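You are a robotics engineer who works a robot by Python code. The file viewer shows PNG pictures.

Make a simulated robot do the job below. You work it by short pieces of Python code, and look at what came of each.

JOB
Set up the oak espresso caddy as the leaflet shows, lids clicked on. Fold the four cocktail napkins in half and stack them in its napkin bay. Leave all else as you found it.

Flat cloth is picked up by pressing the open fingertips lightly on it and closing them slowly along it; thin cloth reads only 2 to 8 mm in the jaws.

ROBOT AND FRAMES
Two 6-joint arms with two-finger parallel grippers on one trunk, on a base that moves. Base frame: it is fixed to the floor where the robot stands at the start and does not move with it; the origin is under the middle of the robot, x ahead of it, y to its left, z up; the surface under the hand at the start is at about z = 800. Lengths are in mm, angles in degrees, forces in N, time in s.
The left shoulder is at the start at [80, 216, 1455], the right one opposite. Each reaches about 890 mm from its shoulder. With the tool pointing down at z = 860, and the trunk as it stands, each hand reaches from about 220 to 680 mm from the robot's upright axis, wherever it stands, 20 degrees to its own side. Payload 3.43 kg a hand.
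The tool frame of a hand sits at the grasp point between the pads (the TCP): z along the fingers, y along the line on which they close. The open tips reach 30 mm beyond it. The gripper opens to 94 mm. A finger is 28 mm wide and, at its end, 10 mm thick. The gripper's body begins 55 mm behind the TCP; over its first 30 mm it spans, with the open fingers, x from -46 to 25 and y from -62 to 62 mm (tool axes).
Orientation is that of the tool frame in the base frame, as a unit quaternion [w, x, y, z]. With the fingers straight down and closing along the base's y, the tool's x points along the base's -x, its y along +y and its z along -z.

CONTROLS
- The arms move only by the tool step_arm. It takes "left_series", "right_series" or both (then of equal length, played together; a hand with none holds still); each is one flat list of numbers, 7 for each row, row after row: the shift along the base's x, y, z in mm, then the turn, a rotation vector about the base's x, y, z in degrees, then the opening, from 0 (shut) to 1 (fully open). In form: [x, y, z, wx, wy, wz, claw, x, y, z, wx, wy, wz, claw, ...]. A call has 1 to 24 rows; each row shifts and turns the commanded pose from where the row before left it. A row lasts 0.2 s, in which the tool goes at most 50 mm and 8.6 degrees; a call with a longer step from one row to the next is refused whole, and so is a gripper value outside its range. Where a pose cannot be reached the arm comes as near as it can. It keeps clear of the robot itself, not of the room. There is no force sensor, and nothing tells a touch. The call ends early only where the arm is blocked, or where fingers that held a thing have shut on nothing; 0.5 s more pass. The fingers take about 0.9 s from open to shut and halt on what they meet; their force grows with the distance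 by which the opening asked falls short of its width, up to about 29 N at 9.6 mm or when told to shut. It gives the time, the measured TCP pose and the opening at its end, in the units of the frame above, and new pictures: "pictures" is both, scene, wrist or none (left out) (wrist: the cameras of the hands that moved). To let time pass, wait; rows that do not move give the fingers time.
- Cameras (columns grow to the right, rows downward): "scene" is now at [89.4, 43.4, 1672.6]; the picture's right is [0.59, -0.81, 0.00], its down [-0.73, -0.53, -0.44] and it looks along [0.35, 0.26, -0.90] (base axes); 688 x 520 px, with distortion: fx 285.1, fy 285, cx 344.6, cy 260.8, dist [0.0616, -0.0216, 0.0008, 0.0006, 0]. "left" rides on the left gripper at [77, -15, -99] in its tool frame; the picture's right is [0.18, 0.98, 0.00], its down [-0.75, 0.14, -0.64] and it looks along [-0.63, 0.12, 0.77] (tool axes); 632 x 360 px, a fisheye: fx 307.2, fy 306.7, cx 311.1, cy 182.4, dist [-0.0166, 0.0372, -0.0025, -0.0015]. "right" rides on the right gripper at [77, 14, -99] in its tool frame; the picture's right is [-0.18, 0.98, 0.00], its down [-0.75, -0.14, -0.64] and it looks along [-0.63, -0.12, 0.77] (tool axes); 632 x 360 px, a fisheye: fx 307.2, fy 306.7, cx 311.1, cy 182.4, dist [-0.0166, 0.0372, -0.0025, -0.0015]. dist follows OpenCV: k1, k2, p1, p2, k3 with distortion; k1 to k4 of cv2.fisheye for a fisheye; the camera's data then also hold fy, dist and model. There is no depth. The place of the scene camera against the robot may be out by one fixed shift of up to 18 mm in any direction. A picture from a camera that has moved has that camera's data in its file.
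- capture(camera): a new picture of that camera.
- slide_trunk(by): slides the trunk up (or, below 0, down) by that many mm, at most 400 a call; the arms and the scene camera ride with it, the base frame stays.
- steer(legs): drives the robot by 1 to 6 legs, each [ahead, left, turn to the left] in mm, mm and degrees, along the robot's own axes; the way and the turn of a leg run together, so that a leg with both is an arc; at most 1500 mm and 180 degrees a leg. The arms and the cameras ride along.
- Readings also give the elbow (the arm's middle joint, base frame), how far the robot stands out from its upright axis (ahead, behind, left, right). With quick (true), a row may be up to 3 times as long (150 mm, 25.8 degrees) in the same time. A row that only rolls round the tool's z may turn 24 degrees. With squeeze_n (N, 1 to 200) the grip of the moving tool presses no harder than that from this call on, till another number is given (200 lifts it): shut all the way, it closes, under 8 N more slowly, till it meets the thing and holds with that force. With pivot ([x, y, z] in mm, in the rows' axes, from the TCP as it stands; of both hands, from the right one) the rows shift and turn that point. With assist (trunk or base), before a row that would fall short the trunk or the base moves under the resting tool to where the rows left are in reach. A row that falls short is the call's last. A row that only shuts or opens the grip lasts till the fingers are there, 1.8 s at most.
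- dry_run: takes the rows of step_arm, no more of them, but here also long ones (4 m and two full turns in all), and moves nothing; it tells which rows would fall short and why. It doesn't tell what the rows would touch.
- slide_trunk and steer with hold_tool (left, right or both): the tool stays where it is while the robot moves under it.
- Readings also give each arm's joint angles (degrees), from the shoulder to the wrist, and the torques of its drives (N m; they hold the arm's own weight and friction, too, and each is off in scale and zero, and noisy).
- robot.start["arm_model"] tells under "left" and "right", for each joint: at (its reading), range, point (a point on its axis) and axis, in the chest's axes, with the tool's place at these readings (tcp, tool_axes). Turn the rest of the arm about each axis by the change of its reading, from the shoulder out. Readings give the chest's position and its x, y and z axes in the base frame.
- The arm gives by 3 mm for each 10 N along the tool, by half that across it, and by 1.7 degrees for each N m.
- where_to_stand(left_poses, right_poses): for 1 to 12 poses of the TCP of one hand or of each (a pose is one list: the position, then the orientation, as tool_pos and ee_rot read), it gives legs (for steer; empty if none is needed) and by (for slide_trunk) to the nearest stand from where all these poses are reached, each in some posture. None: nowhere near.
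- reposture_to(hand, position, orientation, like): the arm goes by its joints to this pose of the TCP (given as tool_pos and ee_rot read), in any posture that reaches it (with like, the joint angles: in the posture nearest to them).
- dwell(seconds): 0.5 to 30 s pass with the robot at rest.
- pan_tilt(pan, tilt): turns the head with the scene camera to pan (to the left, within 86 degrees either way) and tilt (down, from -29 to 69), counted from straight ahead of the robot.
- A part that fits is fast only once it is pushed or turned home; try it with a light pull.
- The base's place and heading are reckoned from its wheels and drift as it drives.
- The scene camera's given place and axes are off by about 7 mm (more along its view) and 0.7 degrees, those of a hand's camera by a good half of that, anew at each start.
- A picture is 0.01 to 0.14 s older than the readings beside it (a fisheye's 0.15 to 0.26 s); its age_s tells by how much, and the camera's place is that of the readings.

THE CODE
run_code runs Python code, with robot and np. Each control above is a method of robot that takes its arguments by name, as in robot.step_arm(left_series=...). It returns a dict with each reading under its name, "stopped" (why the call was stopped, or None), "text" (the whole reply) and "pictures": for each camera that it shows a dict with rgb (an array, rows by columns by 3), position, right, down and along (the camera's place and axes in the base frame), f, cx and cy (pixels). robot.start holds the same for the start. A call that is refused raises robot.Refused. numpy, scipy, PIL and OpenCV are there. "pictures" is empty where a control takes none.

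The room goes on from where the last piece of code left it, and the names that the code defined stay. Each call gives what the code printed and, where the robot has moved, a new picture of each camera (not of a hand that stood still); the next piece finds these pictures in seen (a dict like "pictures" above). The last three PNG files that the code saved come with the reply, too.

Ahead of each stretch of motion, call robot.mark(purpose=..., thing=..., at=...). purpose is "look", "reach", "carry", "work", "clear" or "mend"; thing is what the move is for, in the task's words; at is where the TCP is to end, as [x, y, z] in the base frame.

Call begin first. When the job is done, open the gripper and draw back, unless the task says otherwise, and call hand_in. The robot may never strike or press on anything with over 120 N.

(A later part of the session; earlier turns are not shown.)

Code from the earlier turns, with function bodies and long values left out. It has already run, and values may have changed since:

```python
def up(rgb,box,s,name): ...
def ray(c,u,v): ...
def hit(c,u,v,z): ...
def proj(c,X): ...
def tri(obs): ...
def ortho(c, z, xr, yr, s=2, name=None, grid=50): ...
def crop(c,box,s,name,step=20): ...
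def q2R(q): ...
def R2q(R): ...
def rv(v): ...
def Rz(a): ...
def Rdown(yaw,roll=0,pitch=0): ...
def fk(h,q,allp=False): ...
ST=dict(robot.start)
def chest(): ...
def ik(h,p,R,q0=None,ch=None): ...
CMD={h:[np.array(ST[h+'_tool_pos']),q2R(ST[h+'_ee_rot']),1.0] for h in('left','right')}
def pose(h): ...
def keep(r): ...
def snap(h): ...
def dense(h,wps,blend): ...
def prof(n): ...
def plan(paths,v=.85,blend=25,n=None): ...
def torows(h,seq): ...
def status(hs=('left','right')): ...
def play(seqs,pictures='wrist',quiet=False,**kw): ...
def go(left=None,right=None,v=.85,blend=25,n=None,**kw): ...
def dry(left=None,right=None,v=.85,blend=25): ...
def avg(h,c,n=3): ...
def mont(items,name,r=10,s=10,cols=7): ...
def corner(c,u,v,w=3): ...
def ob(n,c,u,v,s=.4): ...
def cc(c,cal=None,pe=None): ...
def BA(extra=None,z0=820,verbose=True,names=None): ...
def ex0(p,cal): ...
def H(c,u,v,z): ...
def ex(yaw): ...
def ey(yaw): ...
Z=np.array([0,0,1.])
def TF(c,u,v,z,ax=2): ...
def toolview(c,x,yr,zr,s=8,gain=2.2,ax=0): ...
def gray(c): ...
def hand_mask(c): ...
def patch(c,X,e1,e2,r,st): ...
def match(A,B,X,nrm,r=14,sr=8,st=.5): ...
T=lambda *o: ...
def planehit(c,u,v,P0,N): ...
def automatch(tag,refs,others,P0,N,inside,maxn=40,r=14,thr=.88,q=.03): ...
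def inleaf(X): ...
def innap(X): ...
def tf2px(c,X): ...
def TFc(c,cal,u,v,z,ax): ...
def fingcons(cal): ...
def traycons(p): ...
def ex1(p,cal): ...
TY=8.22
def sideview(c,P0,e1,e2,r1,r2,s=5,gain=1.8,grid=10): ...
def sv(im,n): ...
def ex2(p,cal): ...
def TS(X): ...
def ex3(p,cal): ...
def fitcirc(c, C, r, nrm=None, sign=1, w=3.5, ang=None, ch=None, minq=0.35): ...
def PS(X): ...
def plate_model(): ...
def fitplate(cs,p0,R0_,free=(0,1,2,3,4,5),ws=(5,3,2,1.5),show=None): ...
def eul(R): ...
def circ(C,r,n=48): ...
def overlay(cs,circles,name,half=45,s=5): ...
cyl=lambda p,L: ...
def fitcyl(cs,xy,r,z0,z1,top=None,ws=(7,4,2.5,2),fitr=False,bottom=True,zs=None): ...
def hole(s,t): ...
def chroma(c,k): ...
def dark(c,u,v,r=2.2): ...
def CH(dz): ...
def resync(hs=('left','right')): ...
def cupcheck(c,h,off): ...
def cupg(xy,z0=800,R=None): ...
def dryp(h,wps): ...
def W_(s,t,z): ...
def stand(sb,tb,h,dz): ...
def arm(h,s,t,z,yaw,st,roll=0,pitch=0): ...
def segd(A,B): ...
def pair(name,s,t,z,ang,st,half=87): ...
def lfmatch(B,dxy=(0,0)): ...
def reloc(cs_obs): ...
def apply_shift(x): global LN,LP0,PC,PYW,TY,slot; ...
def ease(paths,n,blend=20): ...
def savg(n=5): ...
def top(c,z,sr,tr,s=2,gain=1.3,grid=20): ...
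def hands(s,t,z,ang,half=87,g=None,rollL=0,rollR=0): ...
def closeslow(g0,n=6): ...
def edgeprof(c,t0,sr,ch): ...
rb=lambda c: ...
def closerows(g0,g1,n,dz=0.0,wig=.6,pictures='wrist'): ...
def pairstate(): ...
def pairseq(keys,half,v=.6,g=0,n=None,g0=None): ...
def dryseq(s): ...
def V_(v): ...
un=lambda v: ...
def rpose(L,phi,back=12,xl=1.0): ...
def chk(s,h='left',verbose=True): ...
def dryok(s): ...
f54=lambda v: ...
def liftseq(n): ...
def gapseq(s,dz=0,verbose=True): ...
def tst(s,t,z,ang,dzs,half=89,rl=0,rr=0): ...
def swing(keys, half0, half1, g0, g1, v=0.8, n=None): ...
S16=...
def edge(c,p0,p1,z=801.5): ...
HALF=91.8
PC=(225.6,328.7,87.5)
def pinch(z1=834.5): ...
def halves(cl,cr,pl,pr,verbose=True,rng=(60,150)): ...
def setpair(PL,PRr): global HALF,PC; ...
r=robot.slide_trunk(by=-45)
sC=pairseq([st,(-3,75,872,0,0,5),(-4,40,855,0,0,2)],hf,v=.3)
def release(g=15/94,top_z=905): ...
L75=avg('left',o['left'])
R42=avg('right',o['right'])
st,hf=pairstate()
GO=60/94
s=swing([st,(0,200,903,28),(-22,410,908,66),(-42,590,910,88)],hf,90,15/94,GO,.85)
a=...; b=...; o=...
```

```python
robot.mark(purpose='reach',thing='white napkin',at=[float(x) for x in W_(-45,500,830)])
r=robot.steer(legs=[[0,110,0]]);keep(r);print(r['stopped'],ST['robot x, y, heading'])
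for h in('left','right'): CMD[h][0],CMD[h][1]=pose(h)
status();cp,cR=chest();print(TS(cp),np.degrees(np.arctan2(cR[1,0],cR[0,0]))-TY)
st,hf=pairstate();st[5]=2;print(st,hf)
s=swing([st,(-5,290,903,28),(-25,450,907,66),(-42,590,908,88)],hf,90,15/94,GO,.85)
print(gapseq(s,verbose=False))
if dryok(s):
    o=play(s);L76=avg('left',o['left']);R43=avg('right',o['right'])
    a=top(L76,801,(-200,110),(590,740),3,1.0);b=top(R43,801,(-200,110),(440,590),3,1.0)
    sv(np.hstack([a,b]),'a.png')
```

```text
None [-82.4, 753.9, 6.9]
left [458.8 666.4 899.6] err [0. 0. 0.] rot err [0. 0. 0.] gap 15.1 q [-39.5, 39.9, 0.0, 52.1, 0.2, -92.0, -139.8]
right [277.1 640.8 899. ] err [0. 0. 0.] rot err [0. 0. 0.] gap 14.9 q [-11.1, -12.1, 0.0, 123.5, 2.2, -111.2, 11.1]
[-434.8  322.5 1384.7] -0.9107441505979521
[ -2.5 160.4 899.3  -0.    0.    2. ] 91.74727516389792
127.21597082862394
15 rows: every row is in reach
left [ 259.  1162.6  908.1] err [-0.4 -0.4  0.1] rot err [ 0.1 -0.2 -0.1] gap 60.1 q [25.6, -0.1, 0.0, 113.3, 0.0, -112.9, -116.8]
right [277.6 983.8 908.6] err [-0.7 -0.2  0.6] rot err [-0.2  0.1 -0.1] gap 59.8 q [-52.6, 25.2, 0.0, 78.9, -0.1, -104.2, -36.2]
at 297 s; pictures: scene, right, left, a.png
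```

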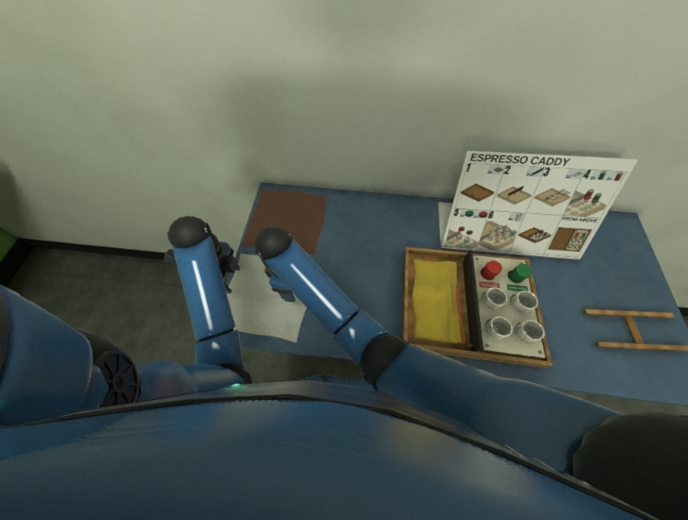

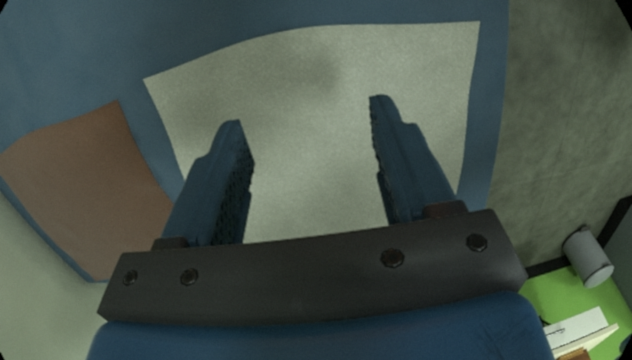

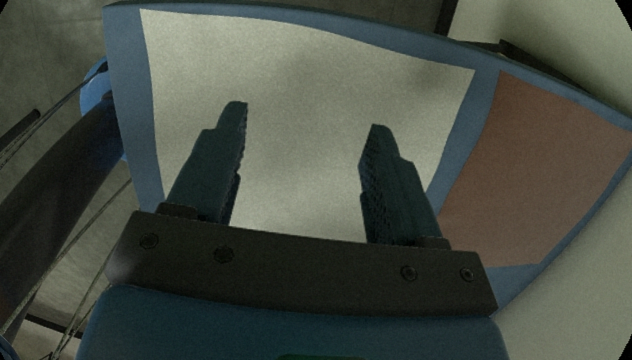

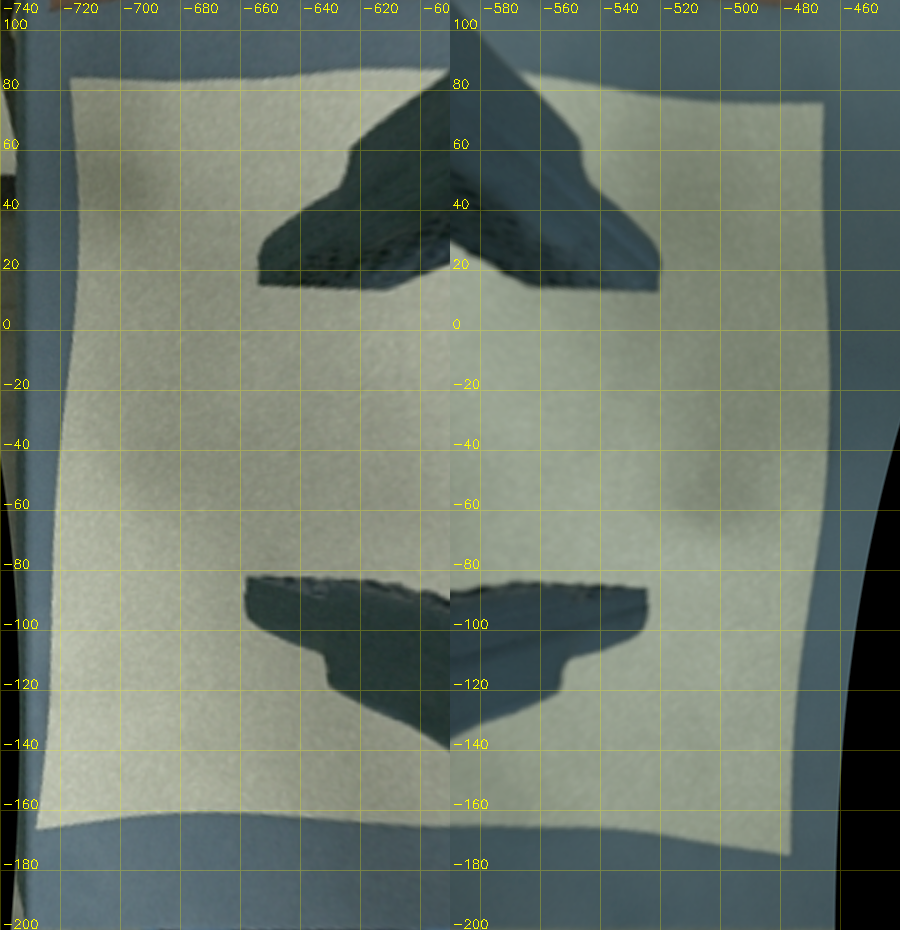

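```python
def midpts(cl,cr,sl,sr,tl,tr):
    hl=halves(cl,cr,(sl,tl),(sr,tr),rng=(110,138));ml,mr=np.mean(hl[0]),np.mean(hl[1])
    el=edge(cl,(ml,tl+22),(ml,tl+41))[0][1];er=edge(cr,(mr,tr-46),(mr,tr-22))[0][1]
    print('mids',ml,mr,'ends',el,er);return (float(ml),float(el-33)),(float(mr),float(er+33))
PL,PRr=midpts(L76,R43,-39,-47,686,498);setpair(PL,PRr)
a,b=hands(PC[0],PC[1],829.2,PC[2],HALF,GO,.18,.1);a1,b1=hands(PC[0],PC[1],842,PC[2],HALF,GO,.18,.1)
s=plan({'left':[a1,a],'right':[b1,b]},.35,blend=5)
if abs(PL[1]-687)<5 and abs(PRr[1]-497)<5 and dryok(s):
    robot.mark(purpose='work',thing='fold the white napkin',at=[float(x) for x in b[0]])
    s['left']+=[a,(a[0],a[1],49/94),(a[0],a[1],38/94)];s['right']+=[b,(b[0],b[1],49/94),(b[0],b[1],38/94)]
    o=play(s);L77=avg('left',o['left']);R44=avg('right',o['right']);halves(L77,R44,PL,PRr,rng=(70,138))
    crop(L77,(160,0,460,240),3,'a.png');crop(R44,(160,0,460,240),3,'b.png')
```

```text
near/far edges L (np.float64(-160.9), np.float64(82.6)) R (np.float64(-171.4), np.float64(75.6)) | from centre L 121.9 121.6 R 124.4 122.6
mids -39.150000000000006 -47.900000000000006 ends 720.2 464.6
(-43.525000000000006, 592.4000000000001, 87.35768666795836) 94.90089896834488
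7 rows: every row is in reach
left [ 258.2 1169.6  831.4] err [ 0.1 -0.5  2.2] rot err [-0.1 -0.4  0. ] gap 35.7 q [26.8, -1.5, 0.0, 100.7, 0.2, -99.2, -118.5]
right [275.5 980.8 831.1] err [-0.4 -0.4  1.9] rot err [ 0.2 -0.1 -0.1] gap 38.4 q [-52.6, 24.2, 0.0, 66.4, 0.1, -90.5, -35.6]
near/far edges L (np.float64(-157.8), np.float64(73.3)) R (np.float64(-161.3), np.float64(66.8)) | from centre L 118.6 112.4 R 113.4 114.7
at 300 s; pictures: scene, right, left, a.png, b.png
```

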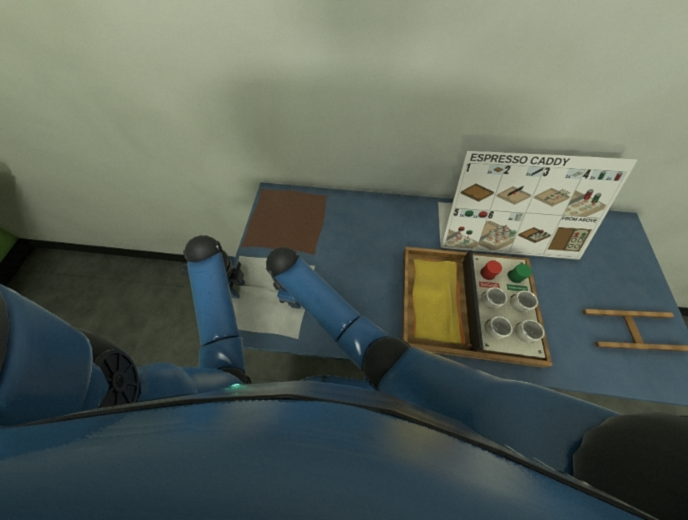

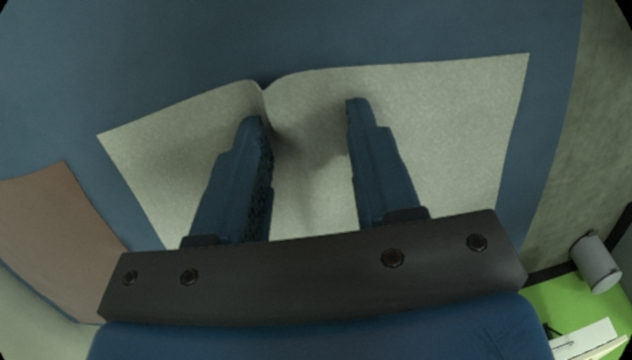

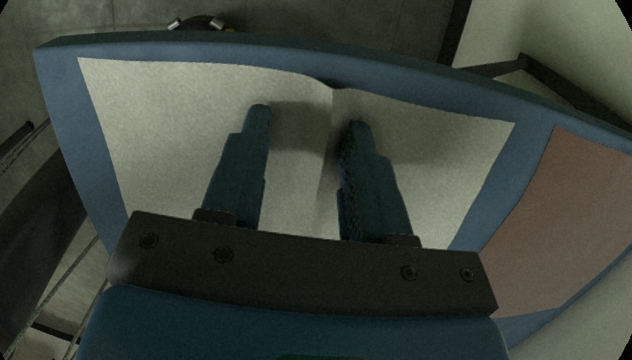

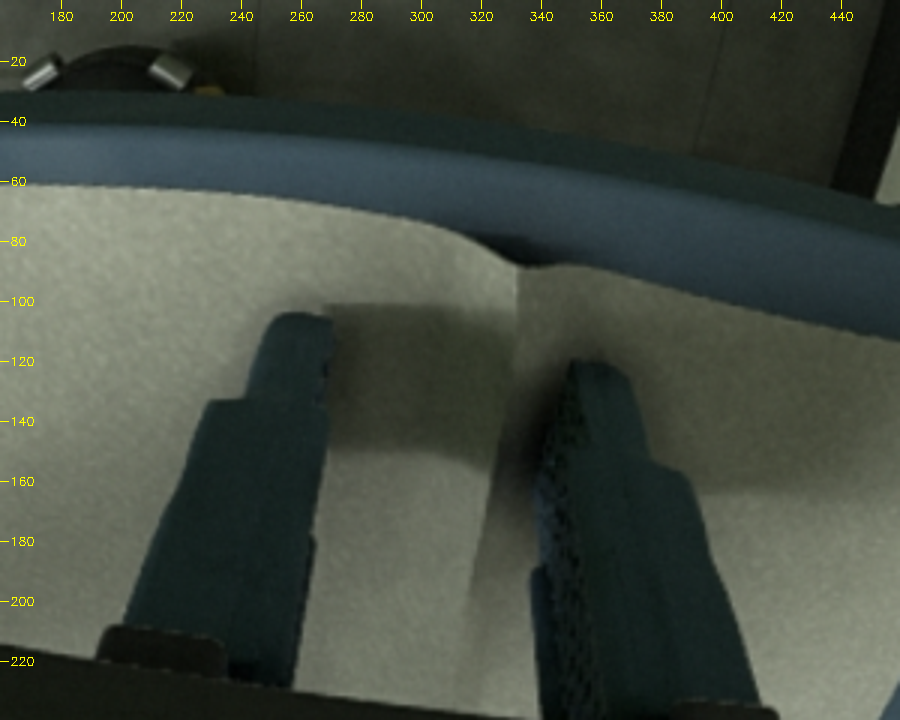

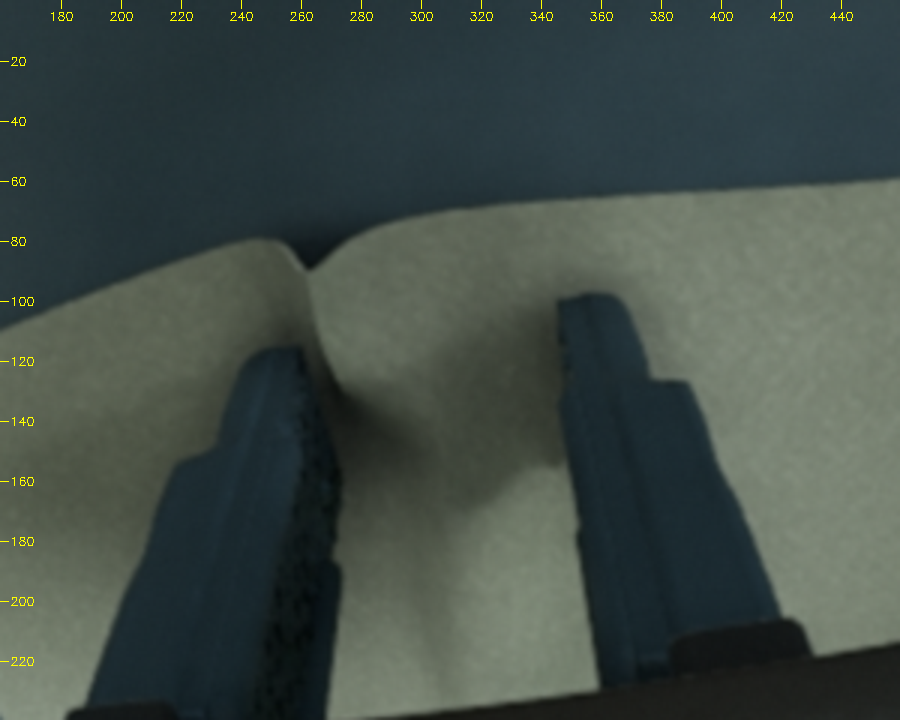

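```python
o=closerows(38/94,18/94,2,wig=0);L78=avg('left',o['left']);R45=avg('right',o['right']);halves(L78,R45,PL,PRr,rng=(70,138))
crop(L78,(200,20,420,220),4,'a.png');crop(R45,(200,20,420,220),4,'b.png')
```

```text
left [ 257.3 1169.3  831.3] err [-0.8 -0.8  2.1] rot err [ 0.3 -0.2 -0.1] gap 18.7 q [26.6, -1.6, 0.0, 100.8, -0.2, -99.1, -118.4]
right [275.2 980.8 831.1] err [-0.7 -0.4  1.9] rot err [ 0.2 -0.1 -0.1] gap 17.0 q [-52.5, 24.3, 0.0, 66.3, 0.1, -90.5, -35.6]
took 1.3999999999999773
near/far edges L (np.float64(-156.3), np.float64(63.7)) R (np.float64(-152.0), np.float64(56.0)) | from centre L 117.2 102.8 R 104.1 103.9
at 301 s; pictures: scene, right, left, a.png, b.png
```

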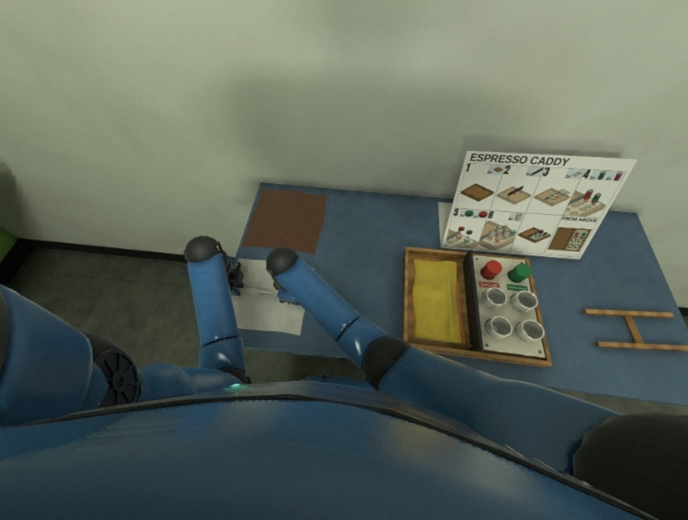

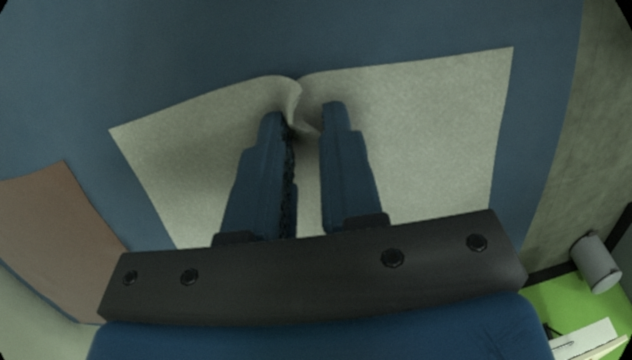

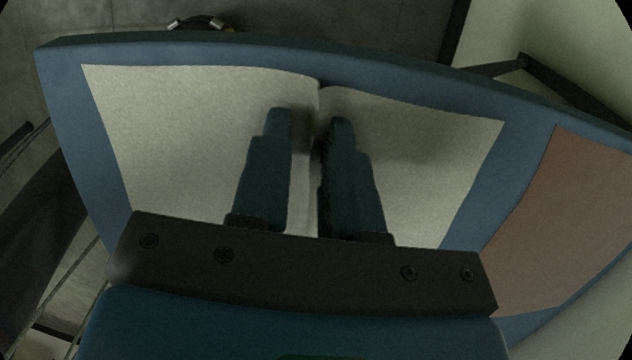

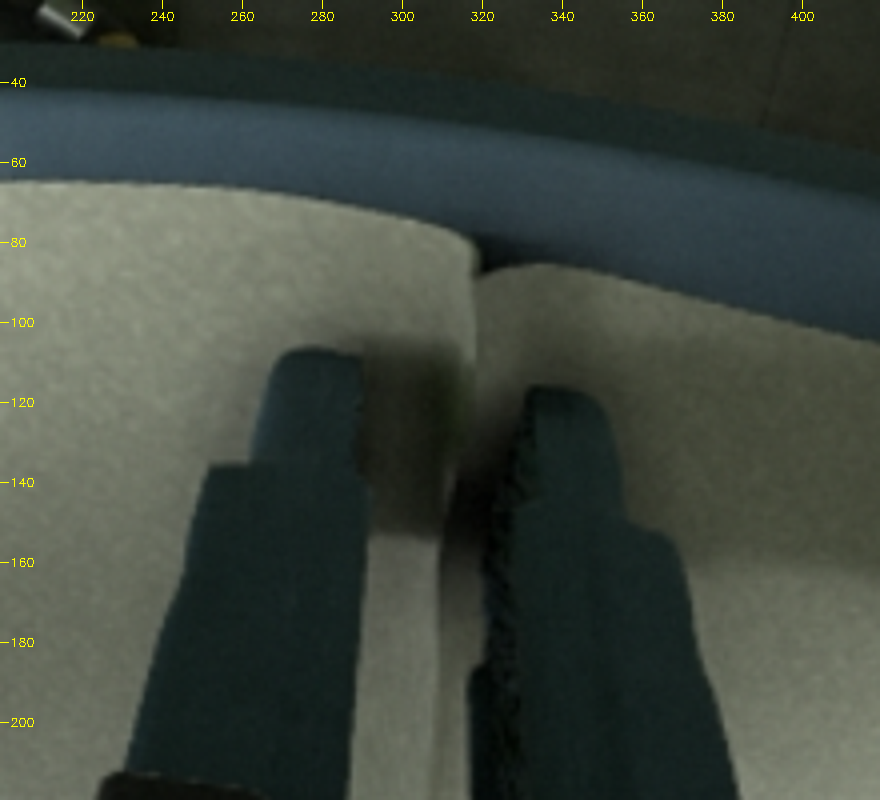

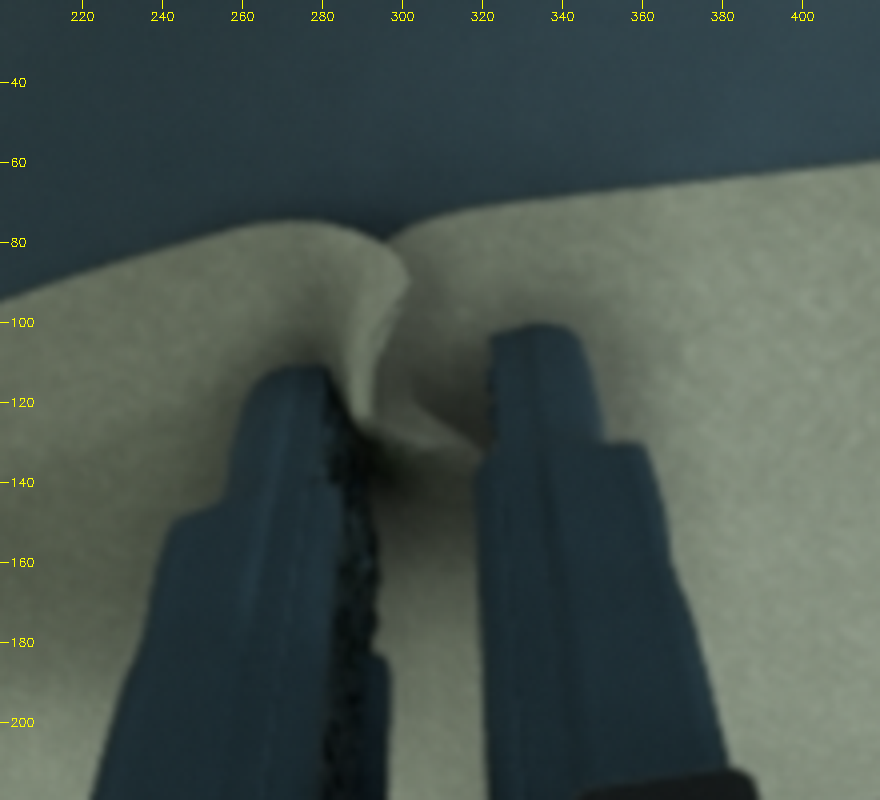

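```python
pl,Rl,_=CMD['left'];pr,Rr,_=CMD['right']
Rl2=hands(PC[0],PC[1],829,PC[2],HALF,0,-.35,.1)[0][1]
pl2=np.array([pl[0],pl[1],832.6]);pr2=np.array([pr[0],pr[1],833.2])
s={'left':[(pl,Rl2,18/94),(pl,Rl2,8/94),(pl2,Rl2,4/94),(pl2,Rl2,0.)],'right':[(pr,Rr,18/94),(pr,Rr,10/94),(pr2,Rr,4/94),(pr2,Rr,0.)]}
o=play(s);L79=avg('left',o['left']);R46=avg('right',o['right']);halves(L79,R46,PL,PRr,rng=(70,138))
crop(L79,(200,20,420,220),4,'a.png');crop(R46,(200,20,420,220),4,'b.png')
```

```text
STOPPED stopped in row 3 (left hand): the held thing left the tool; the commanded pose is now the measured one t: 303.0
left_tool_pos: [258.1, 1169.4, 832.6]
left_ee_rot: [0.002, 0.674, 0.739, 0.002]
left_finger_gap: 3.4
left_joint angles: [26.7, -1.7, 0.0, 101.2, 0.2, -99.3, -118.5]
left_joint torques: [-0.11, 8.28, 0.19, 7.03, 0.11, 0.04, -0.02]
left_elbow: [-8.0, 992.0, 1022.0]
right_tool_pos: [275.8, 981.1, 833.3]
right_ee_rot: [0.001, 0.738, -0.674, 0.001]
right_finger_gap: 7.6
right_joint angles: [-52.6, 24.3, 0.0, 66.7, -0.1, -91.2, -35.5]
right_joint torques: [0.16, 15.45, -0.03, 5.33, 0.1, 0.02, 0.1]
right_elbow: [115.0, 707.0, 1070.0]
left joints allow a turn about the tool's z of: [50.0, -290.0]
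right joints allow a turn about the tool's z of: [200.0, -130.0]
trunk travel left (down, up): [-716.0, 124.0]
robot x, y, heading: [-82.3, 753.5, 6.9]
stands out: [440.0, 350.0, 480.0, 370.0]
chest position: [-83.0, 753.0, 1384.7]
chest axes: [[0.9923, 0.1237, 0.0], [-0.1237, 0.9923, 0.0], [0.0, 0.0, 1.0]]
head pan, tilt: [8.1, 62.0]
stopped in row 3 (left hand): the held thing left the tool; the commanded pose is now the measured one
left [ 258.1 1169.4  832.6] err [0. 0. 0.] rot err [0. 0. 0.] gap 3.4 q [26.7, -1.7, 0.0, 101.2, 0.2, -99.3, -118.5]
right [275.8 981.1 833.3] err [0. 0. 0.] rot err [0. 0. 0.] gap 7.6 q [-52.6, 24.3, 0.0, 66.7, -0.1, -91.2, -35.5]
near/far edges L (np.float64(-151.8), np.float64(55.7)) R (np.float64(-152.8), np.float64(50.2)) | from centre L 112.6 94.9 R 104.9 98.1
at 303 s; pictures: scene, right, left, a.png, b.png
```

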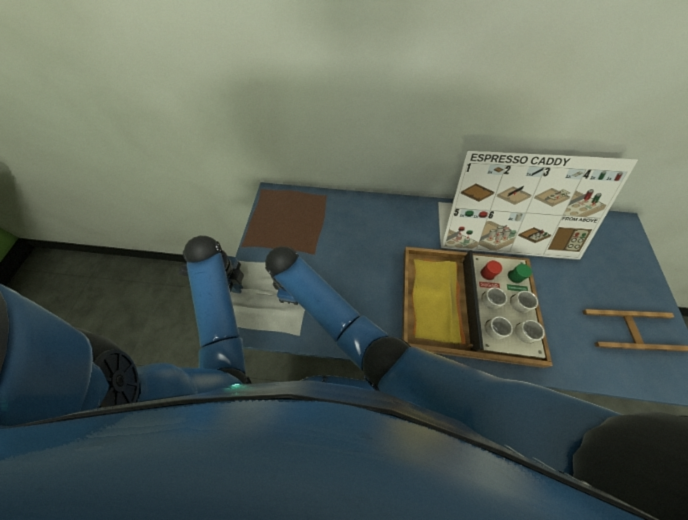

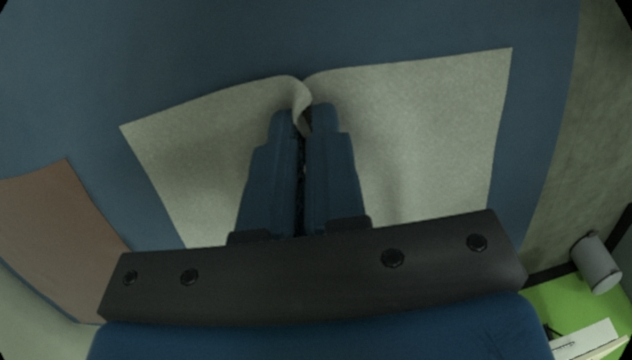

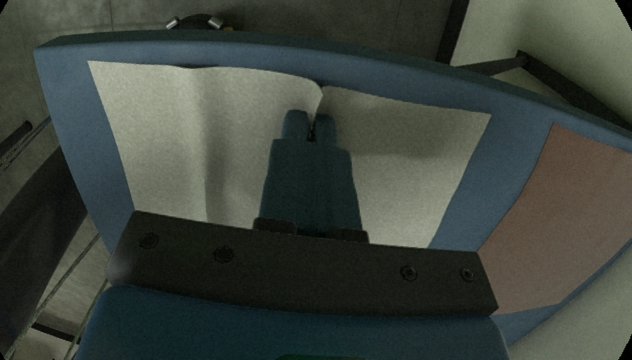

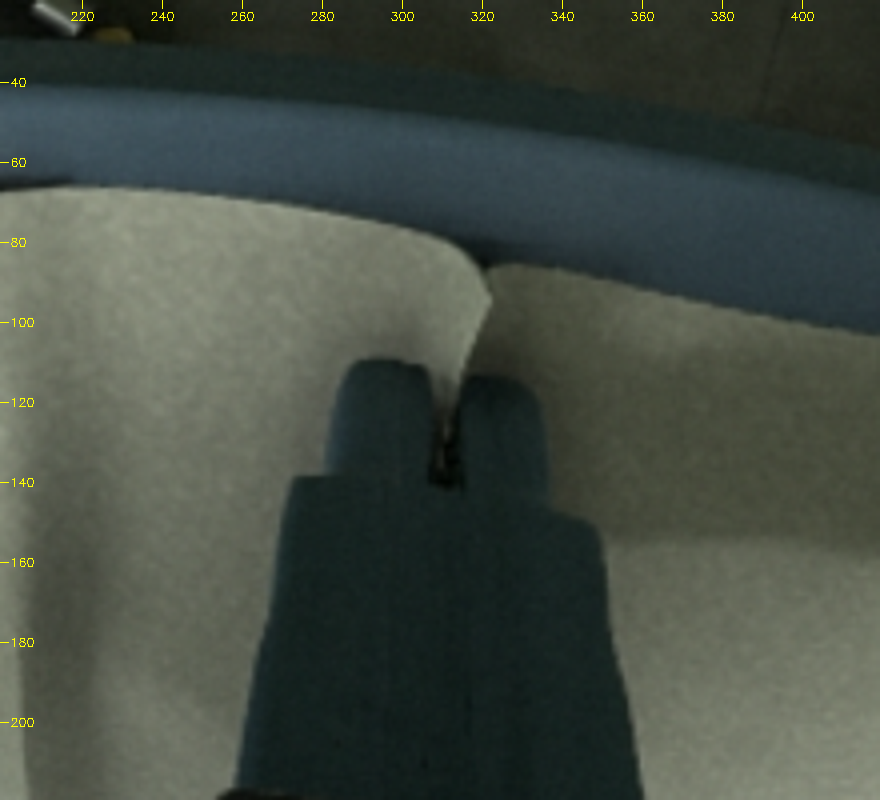

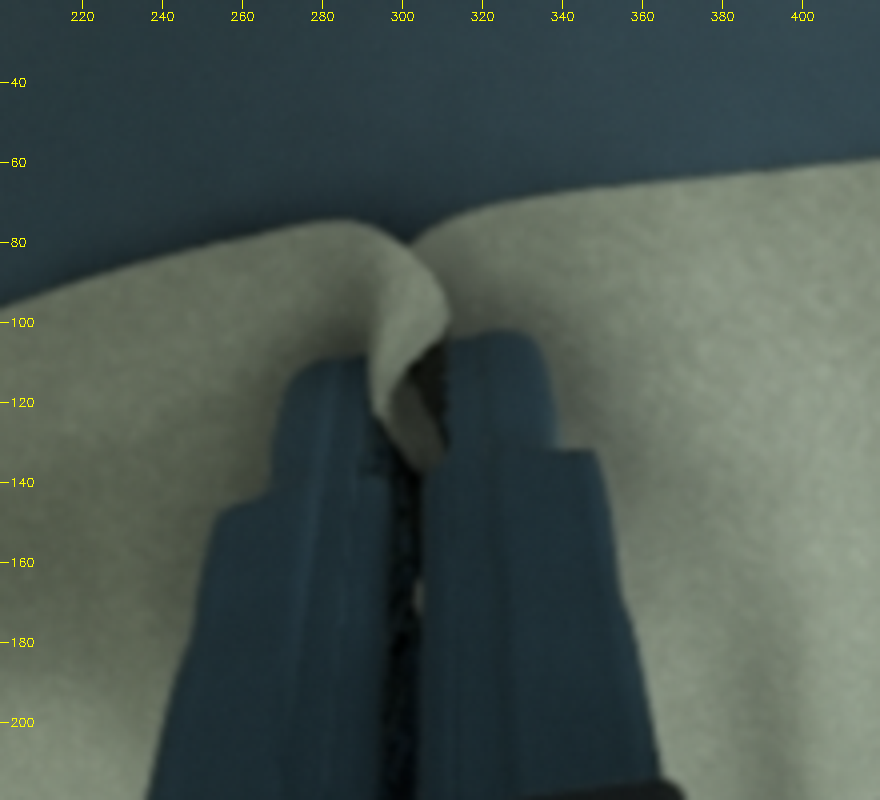

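```python
a,b=hands(PC[0],PC[1],833.3,PC[2],HALF,0.)
o=play({'left':[a],'right':[b]});L80=avg('left',o['left']);R47=avg('right',o['right']);halves(L80,R47,PL,PRr,rng=(70,138))
crop(L80,(200,20,420,220),4,'a.png');crop(R47,(200,20,420,220),4,'b.png')
a_=top(L80,801.5,(-190,100),(590,740),3,1.1);b_=top(R47,801.5,(-190,100),(440,590),3,1.1)
sv(np.hstack([a_,b_]),'c.png')
```

```text
left [ 258.4 1170.6  833.3] err [0.3 0.5 0. ] rot err [-0.1  0.2  0. ] gap 1.9 q [26.8, -1.2, 0.0, 100.9, 0.0, -99.9, -118.5]
right [275.9 981.2 833.6] err [0.  0.  0.3] rot err [-0.2  0.1 -0.2] gap 7.6 q [-52.6, 24.4, 0.0, 66.7, 0.0, -91.2, -35.5]
near/far edges L (np.float64(-151.8), np.float64(55.9)) R (np.float64(-152.8), np.float64(50.2)) | from centre L 112.6 95.1 R 104.9 98.1
at 304 s; pictures: scene, a.png, b.png, c.png
```

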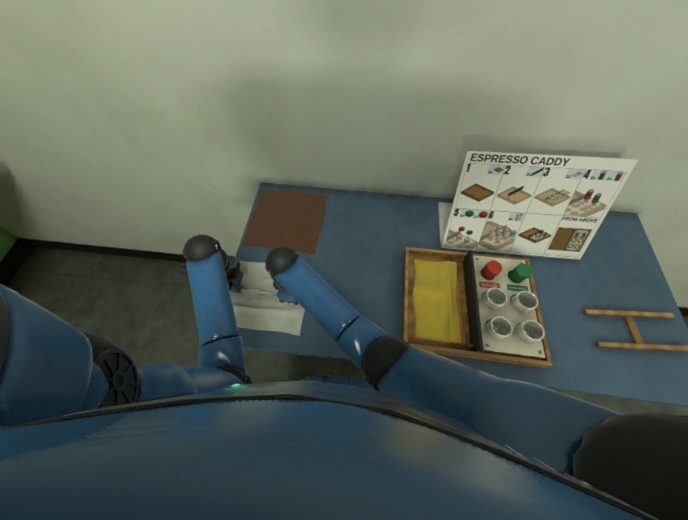

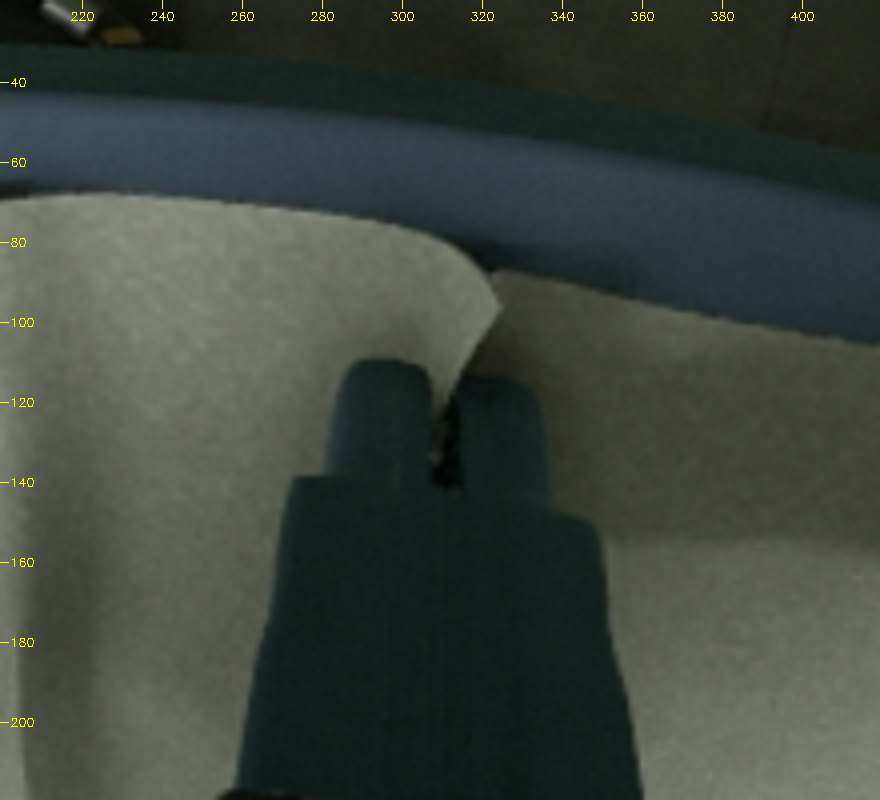

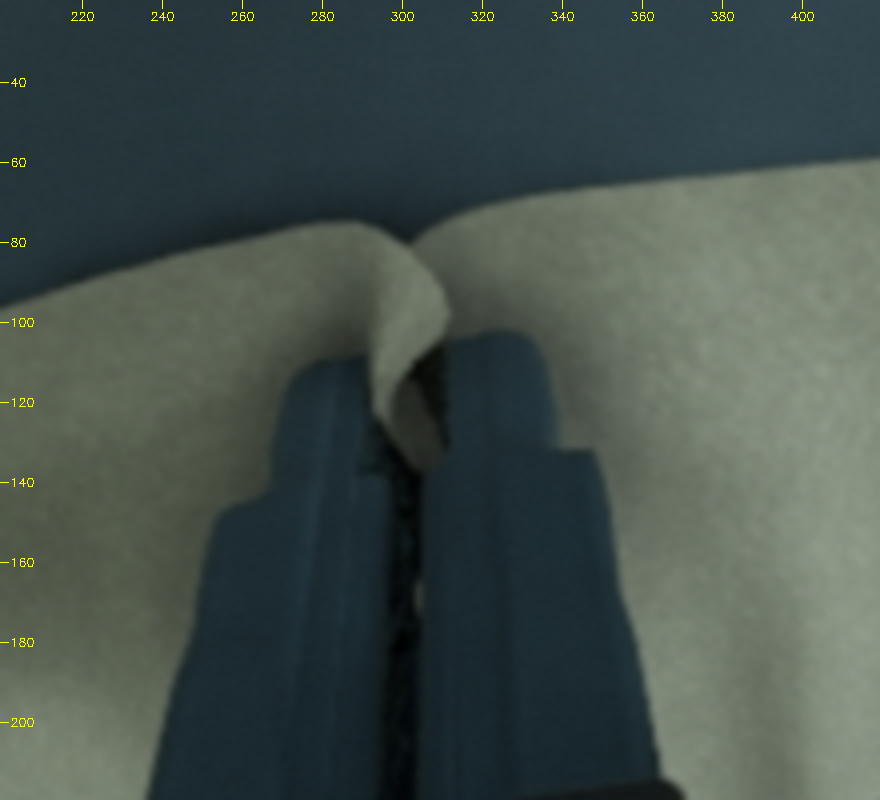

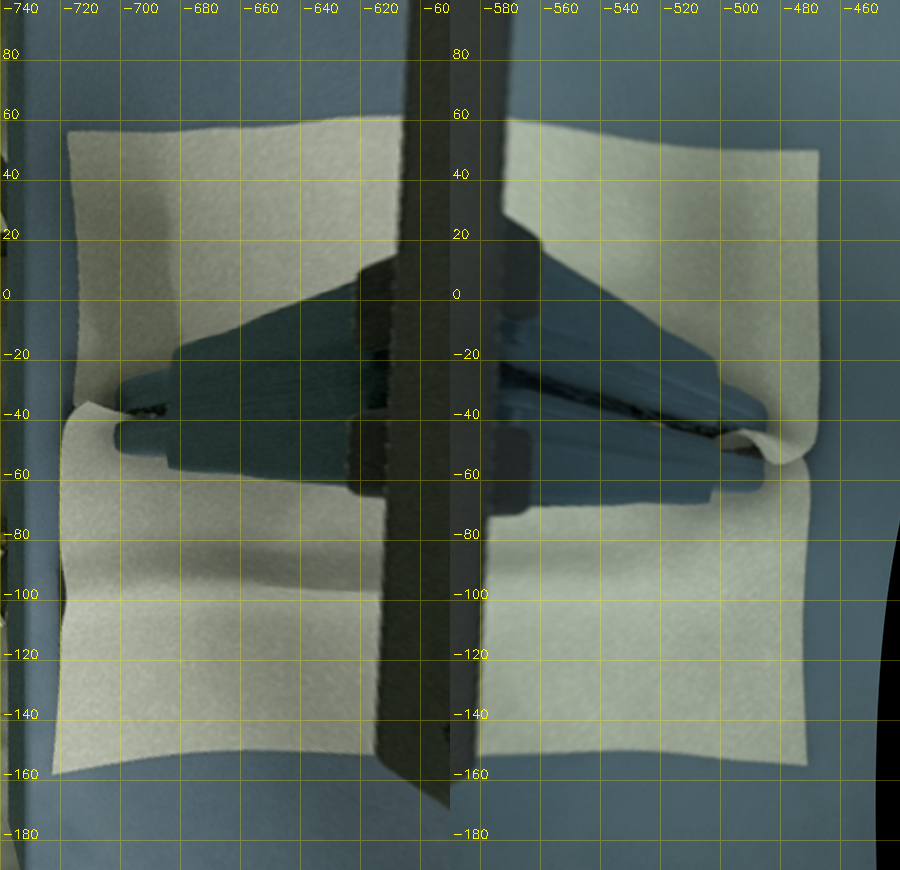

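```python
pr,Rr,_=CMD['right'];p2=pr+Z*4+ey(TY)*3
robot.mark(purpose='work',thing='fold the white napkin',at=[float(x) for x in p2])
o=play({'right':[(pr,Rr,14/94),(p2,Rr,14/94),(p2,Rr,0.)]});R48=avg('right',o['right']);halves(L80,R48,PL,PRr,rng=(70,138))
crop(R48,(200,20,420,220),4,'b.png')
```

```text
right [276.2 984.4 838. ] err [0.7 0.3 0.7] rot err [-0.2 -0.  -0.2] gap 2.1 q [-52.8, 24.8, 0.0, 66.8, 0.0, -91.7, -35.4]
near/far edges L (np.float64(-151.8), np.float64(55.9)) R (np.float64(-152.3), np.float64(49.5)) | from centre L 112.6 95.1 R 104.4 97.4
at 306 s; pictures: scene, right, b.png
```

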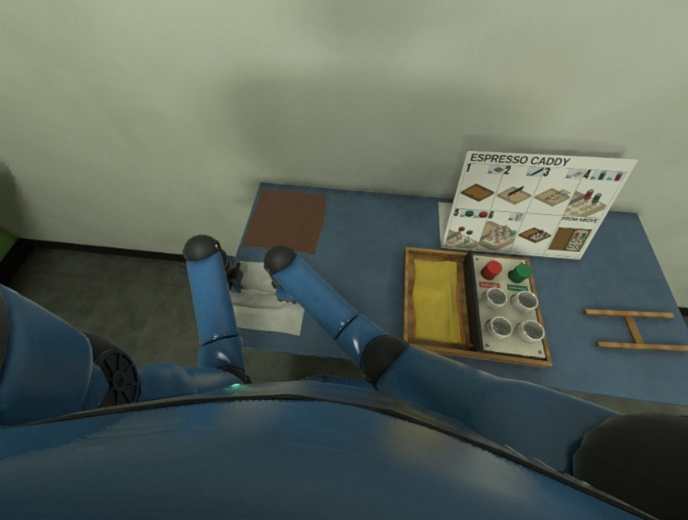

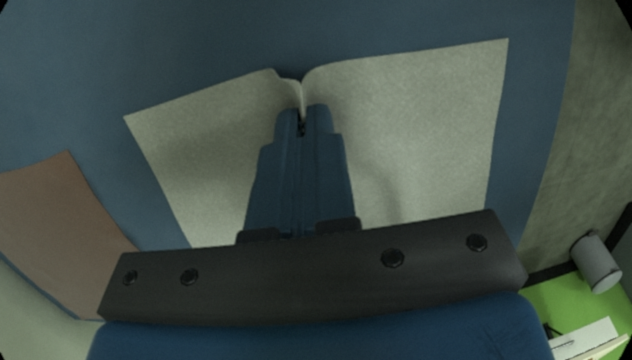

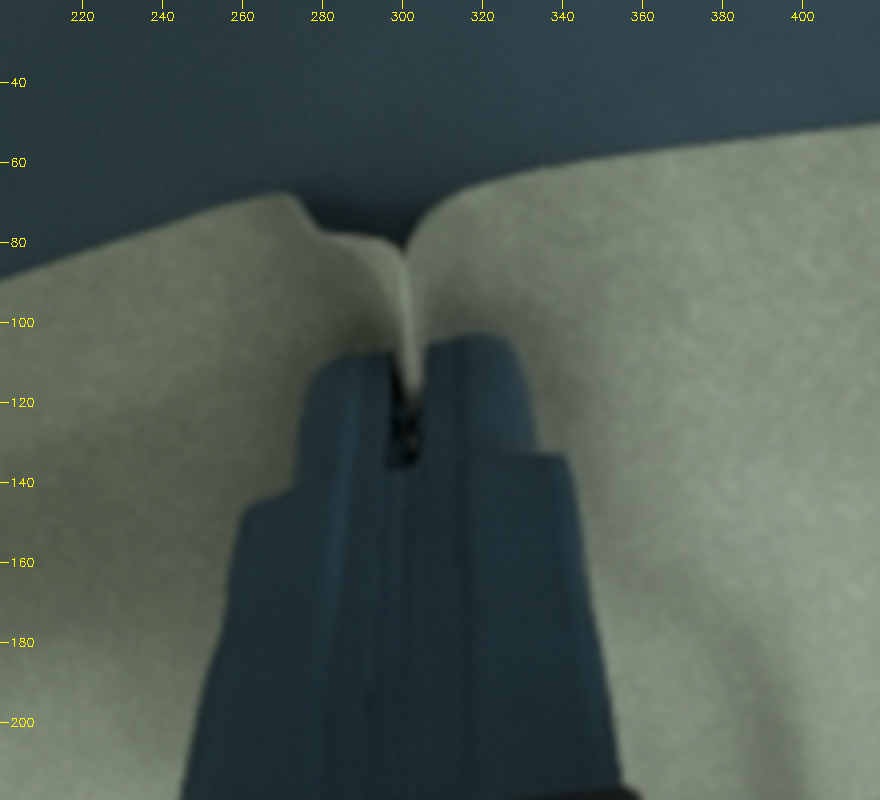

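```python
pl,Rl,_=CMD['left'];pr,Rr,_=CMD['right']
s=plan({'left':[(np.array([pl[0],pl[1],908]),Rl,0)],'right':[(np.array([pr[0],pr[1],910]),Rr,0)]},.3)
if dryok(s):
    robot.mark(purpose='work',thing='fold the white napkin',at=[float(pr[0]),float(pr[1]),960.])
    o=play(s)
    if not ST['stopped'] and min(ST['left_finger_gap'],ST['right_finger_gap'])>1.2:
        L81=o['left'];R49=o['right']
        r=robot.slide_trunk(by=50);keep(r);resync();status()
    L82=avg('left',snap('left'));R50=avg('right',snap('right'))
    crop(L82,(160,0,460,240),3,'a.png');crop(R50,(160,0,460,240),3,'b.png')
    S21=savg();crop(S21,(180,200,360,360),6,'c.png')
```

```text
7 rows: every row is in reach
left [ 258.  1169.9  908.1] err [-0.1 -0.2  0.1] rot err [-0.1  0.2  0. ] gap 1.9 q [26.7, 0.6, 0.0, 112.5, 0.0, -113.3, -118.4]
right [275.8 984.5 910.4] err [0.3 0.4 0.4] rot err [-0.2  0.1 -0.2] gap 2.1 q [-52.8, 25.1, 0.0, 79.3, 0.0, -104.6, -35.3]
left [ 258.1 1170.3  956.9] err [0. 0. 0.] rot err [-0.1  0.2  0. ] gap 1.9 q [26.8, 0.6, 0.0, 112.4, 0.0, -113.2, -118.5]
right [275.6 984.2 959.3] err [0. 0. 0.] rot err [-0.2  0.1 -0.2] gap 2.1 q [-52.8, 25.1, 0.0, 79.3, 0.0, -104.6, -35.3]
at 310 s; pictures: scene, right, left, a.png, b.png, c.png
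```

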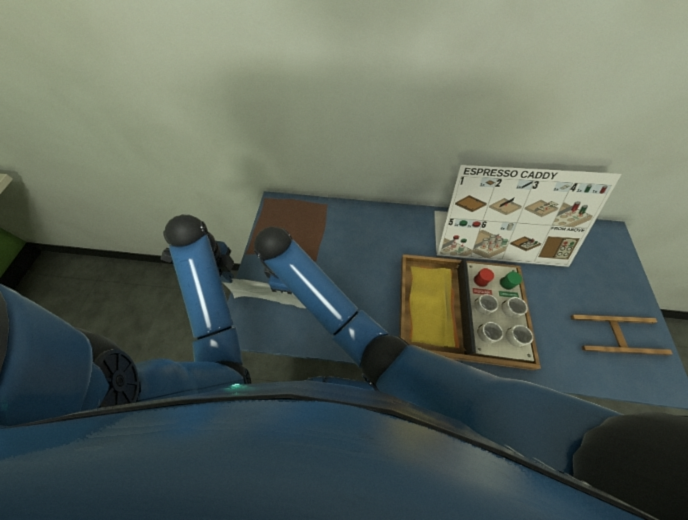

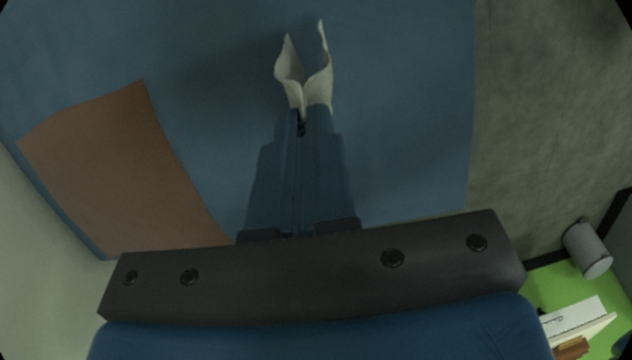

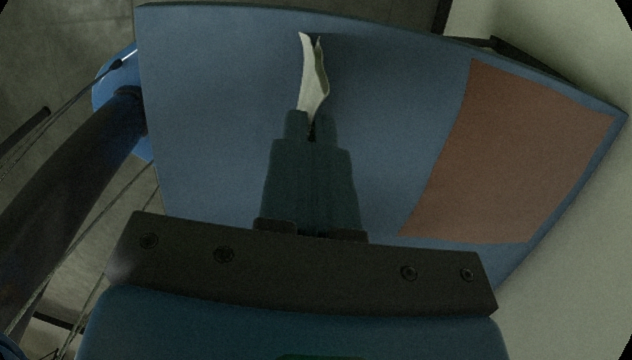

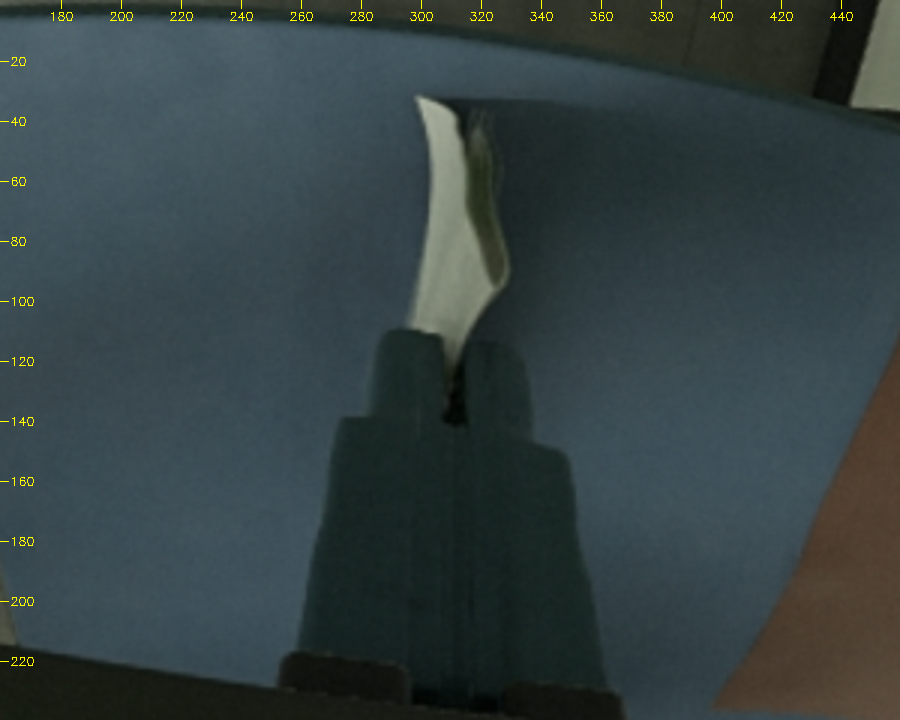

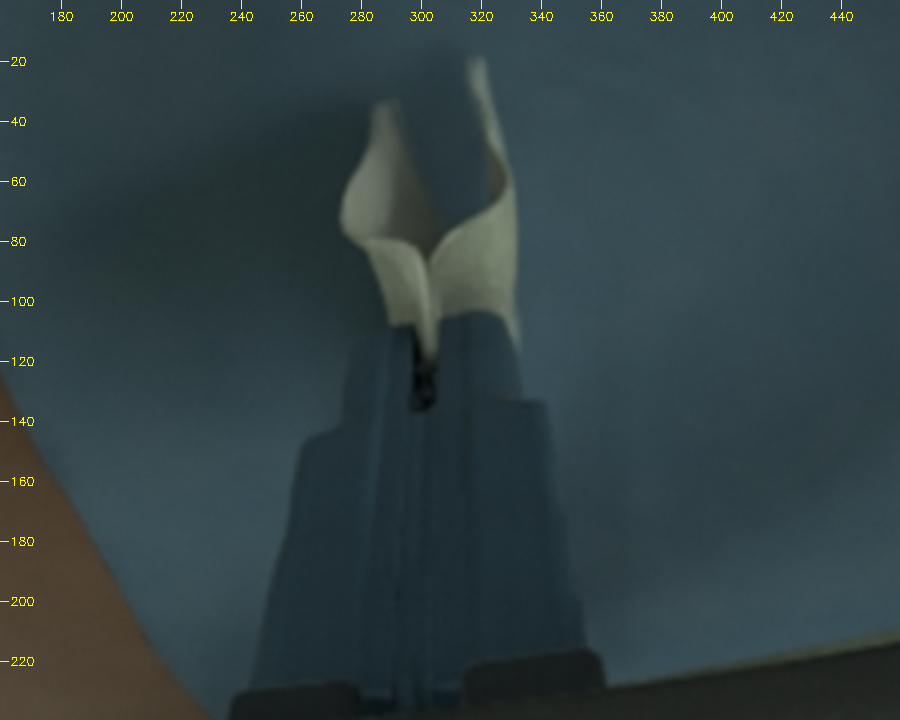

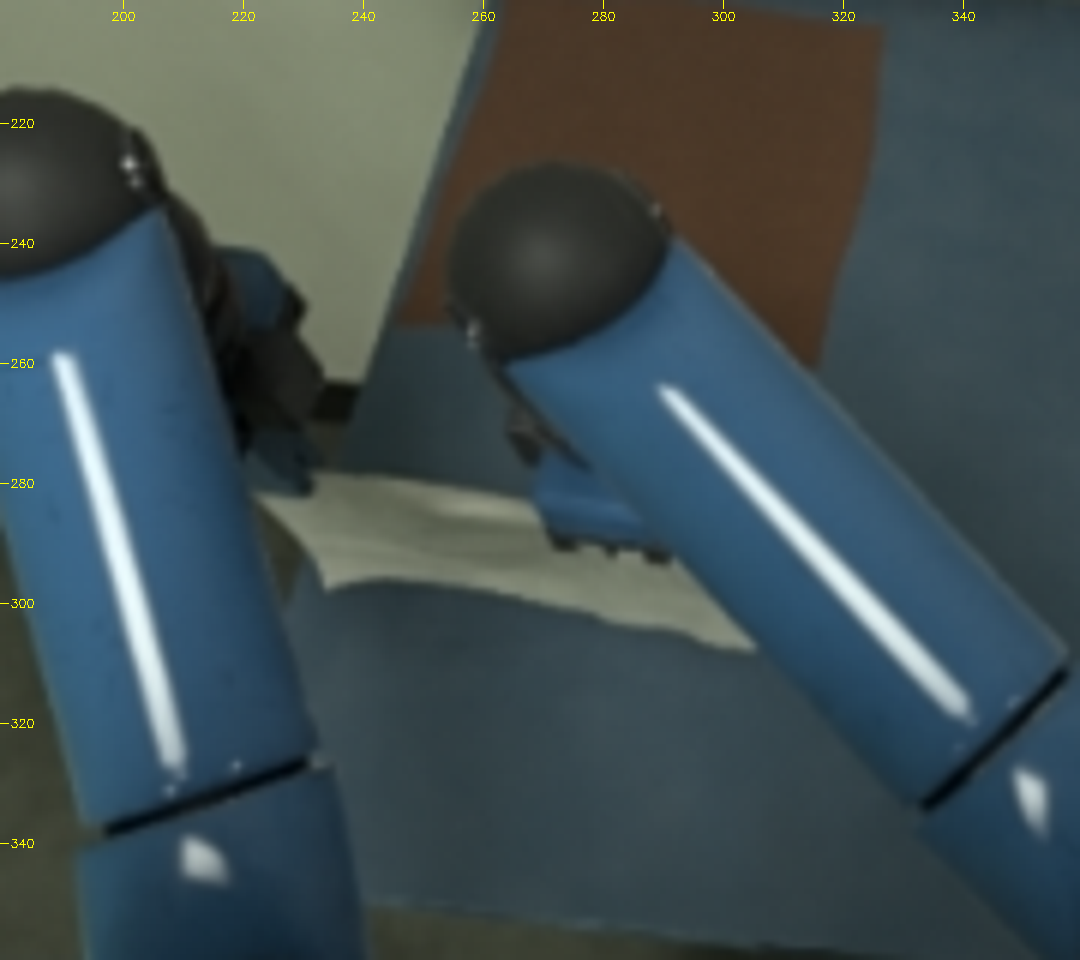

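```python
robot.mark(purpose='carry',thing='white napkin',at=[float(x) for x in W_(-95,40,860)])
hf0=pairstate()[1]
r=robot.steer(legs=[[0,-112,0]]);keep(r);print(r['stopped'],ST['robot x, y, heading'])
for h in('left','right'): CMD[h][0],CMD[h][1]=pose(h)
status();cp,cR=chest();print(TS(cp),np.degrees(np.arctan2(cR[1,0],cR[0,0]))-TY)
st,hf=pairstate();print(st,hf,hf0)
sA=pairseq([st,(-22,365,957,58,0,0),(-5,275,952,26,0,3),(-1,200,944,5,0,7),(-1,118,922,0,0,8)],hf0,v=.65)
print(gapseq(sA,verbose=False))
if dryok(sA):
    o=play(sA);L83=avg('left',o['left']);R51=avg('right',o['right'])
    a=top(L83,833,(-170,190),(-10,260),2.2,1.4);b=top(R51,833,(-170,190),(-10,260),2.2,1.4)
    sv(np.hstack([a,b]),'a.png')
```

```text
None [-70.5, 640.0, 7.0]
left [ 271.2 1056.7  958.4] err [0. 0. 0.] rot err [0. 0. 0.] gap 1.9 q [26.7, 0.7, 0.0, 112.4, 0.0, -113.3, -118.5]
right [288.9 870.6 960. ] err [0. 0. 0.] rot err [0. 0. 0.] gap 2.1 q [-52.8, 25.1, 0.0, 79.4, 0.0, -104.6, -35.3]
[-437.3  206.2 1434.2] -0.8013059432989404
[-46.2 479.7 959.2  87.4   0.    0. ] 93.46991494593334 93.4604996776713
114.03385433269939
20 rows: every row is in reach
left [467.6 625.1 921.3] err [-0.3  0.2 -0.7] rot err [0.1 0.2 0.2] gap 1.9 q [-33.5, 31.7, 0.0, 61.6, 0.1, -93.5, -145.6]
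right [282.6 599.1 921.7] err [-0.2  0.3 -0.3] rot err [-0.2  0.1  0. ] gap 2.1 q [-21.3, -10.8, 0.0, 117.1, 7.5, -103.5, 22.4]
at 318 s; pictures: scene, right, left, a.png
```

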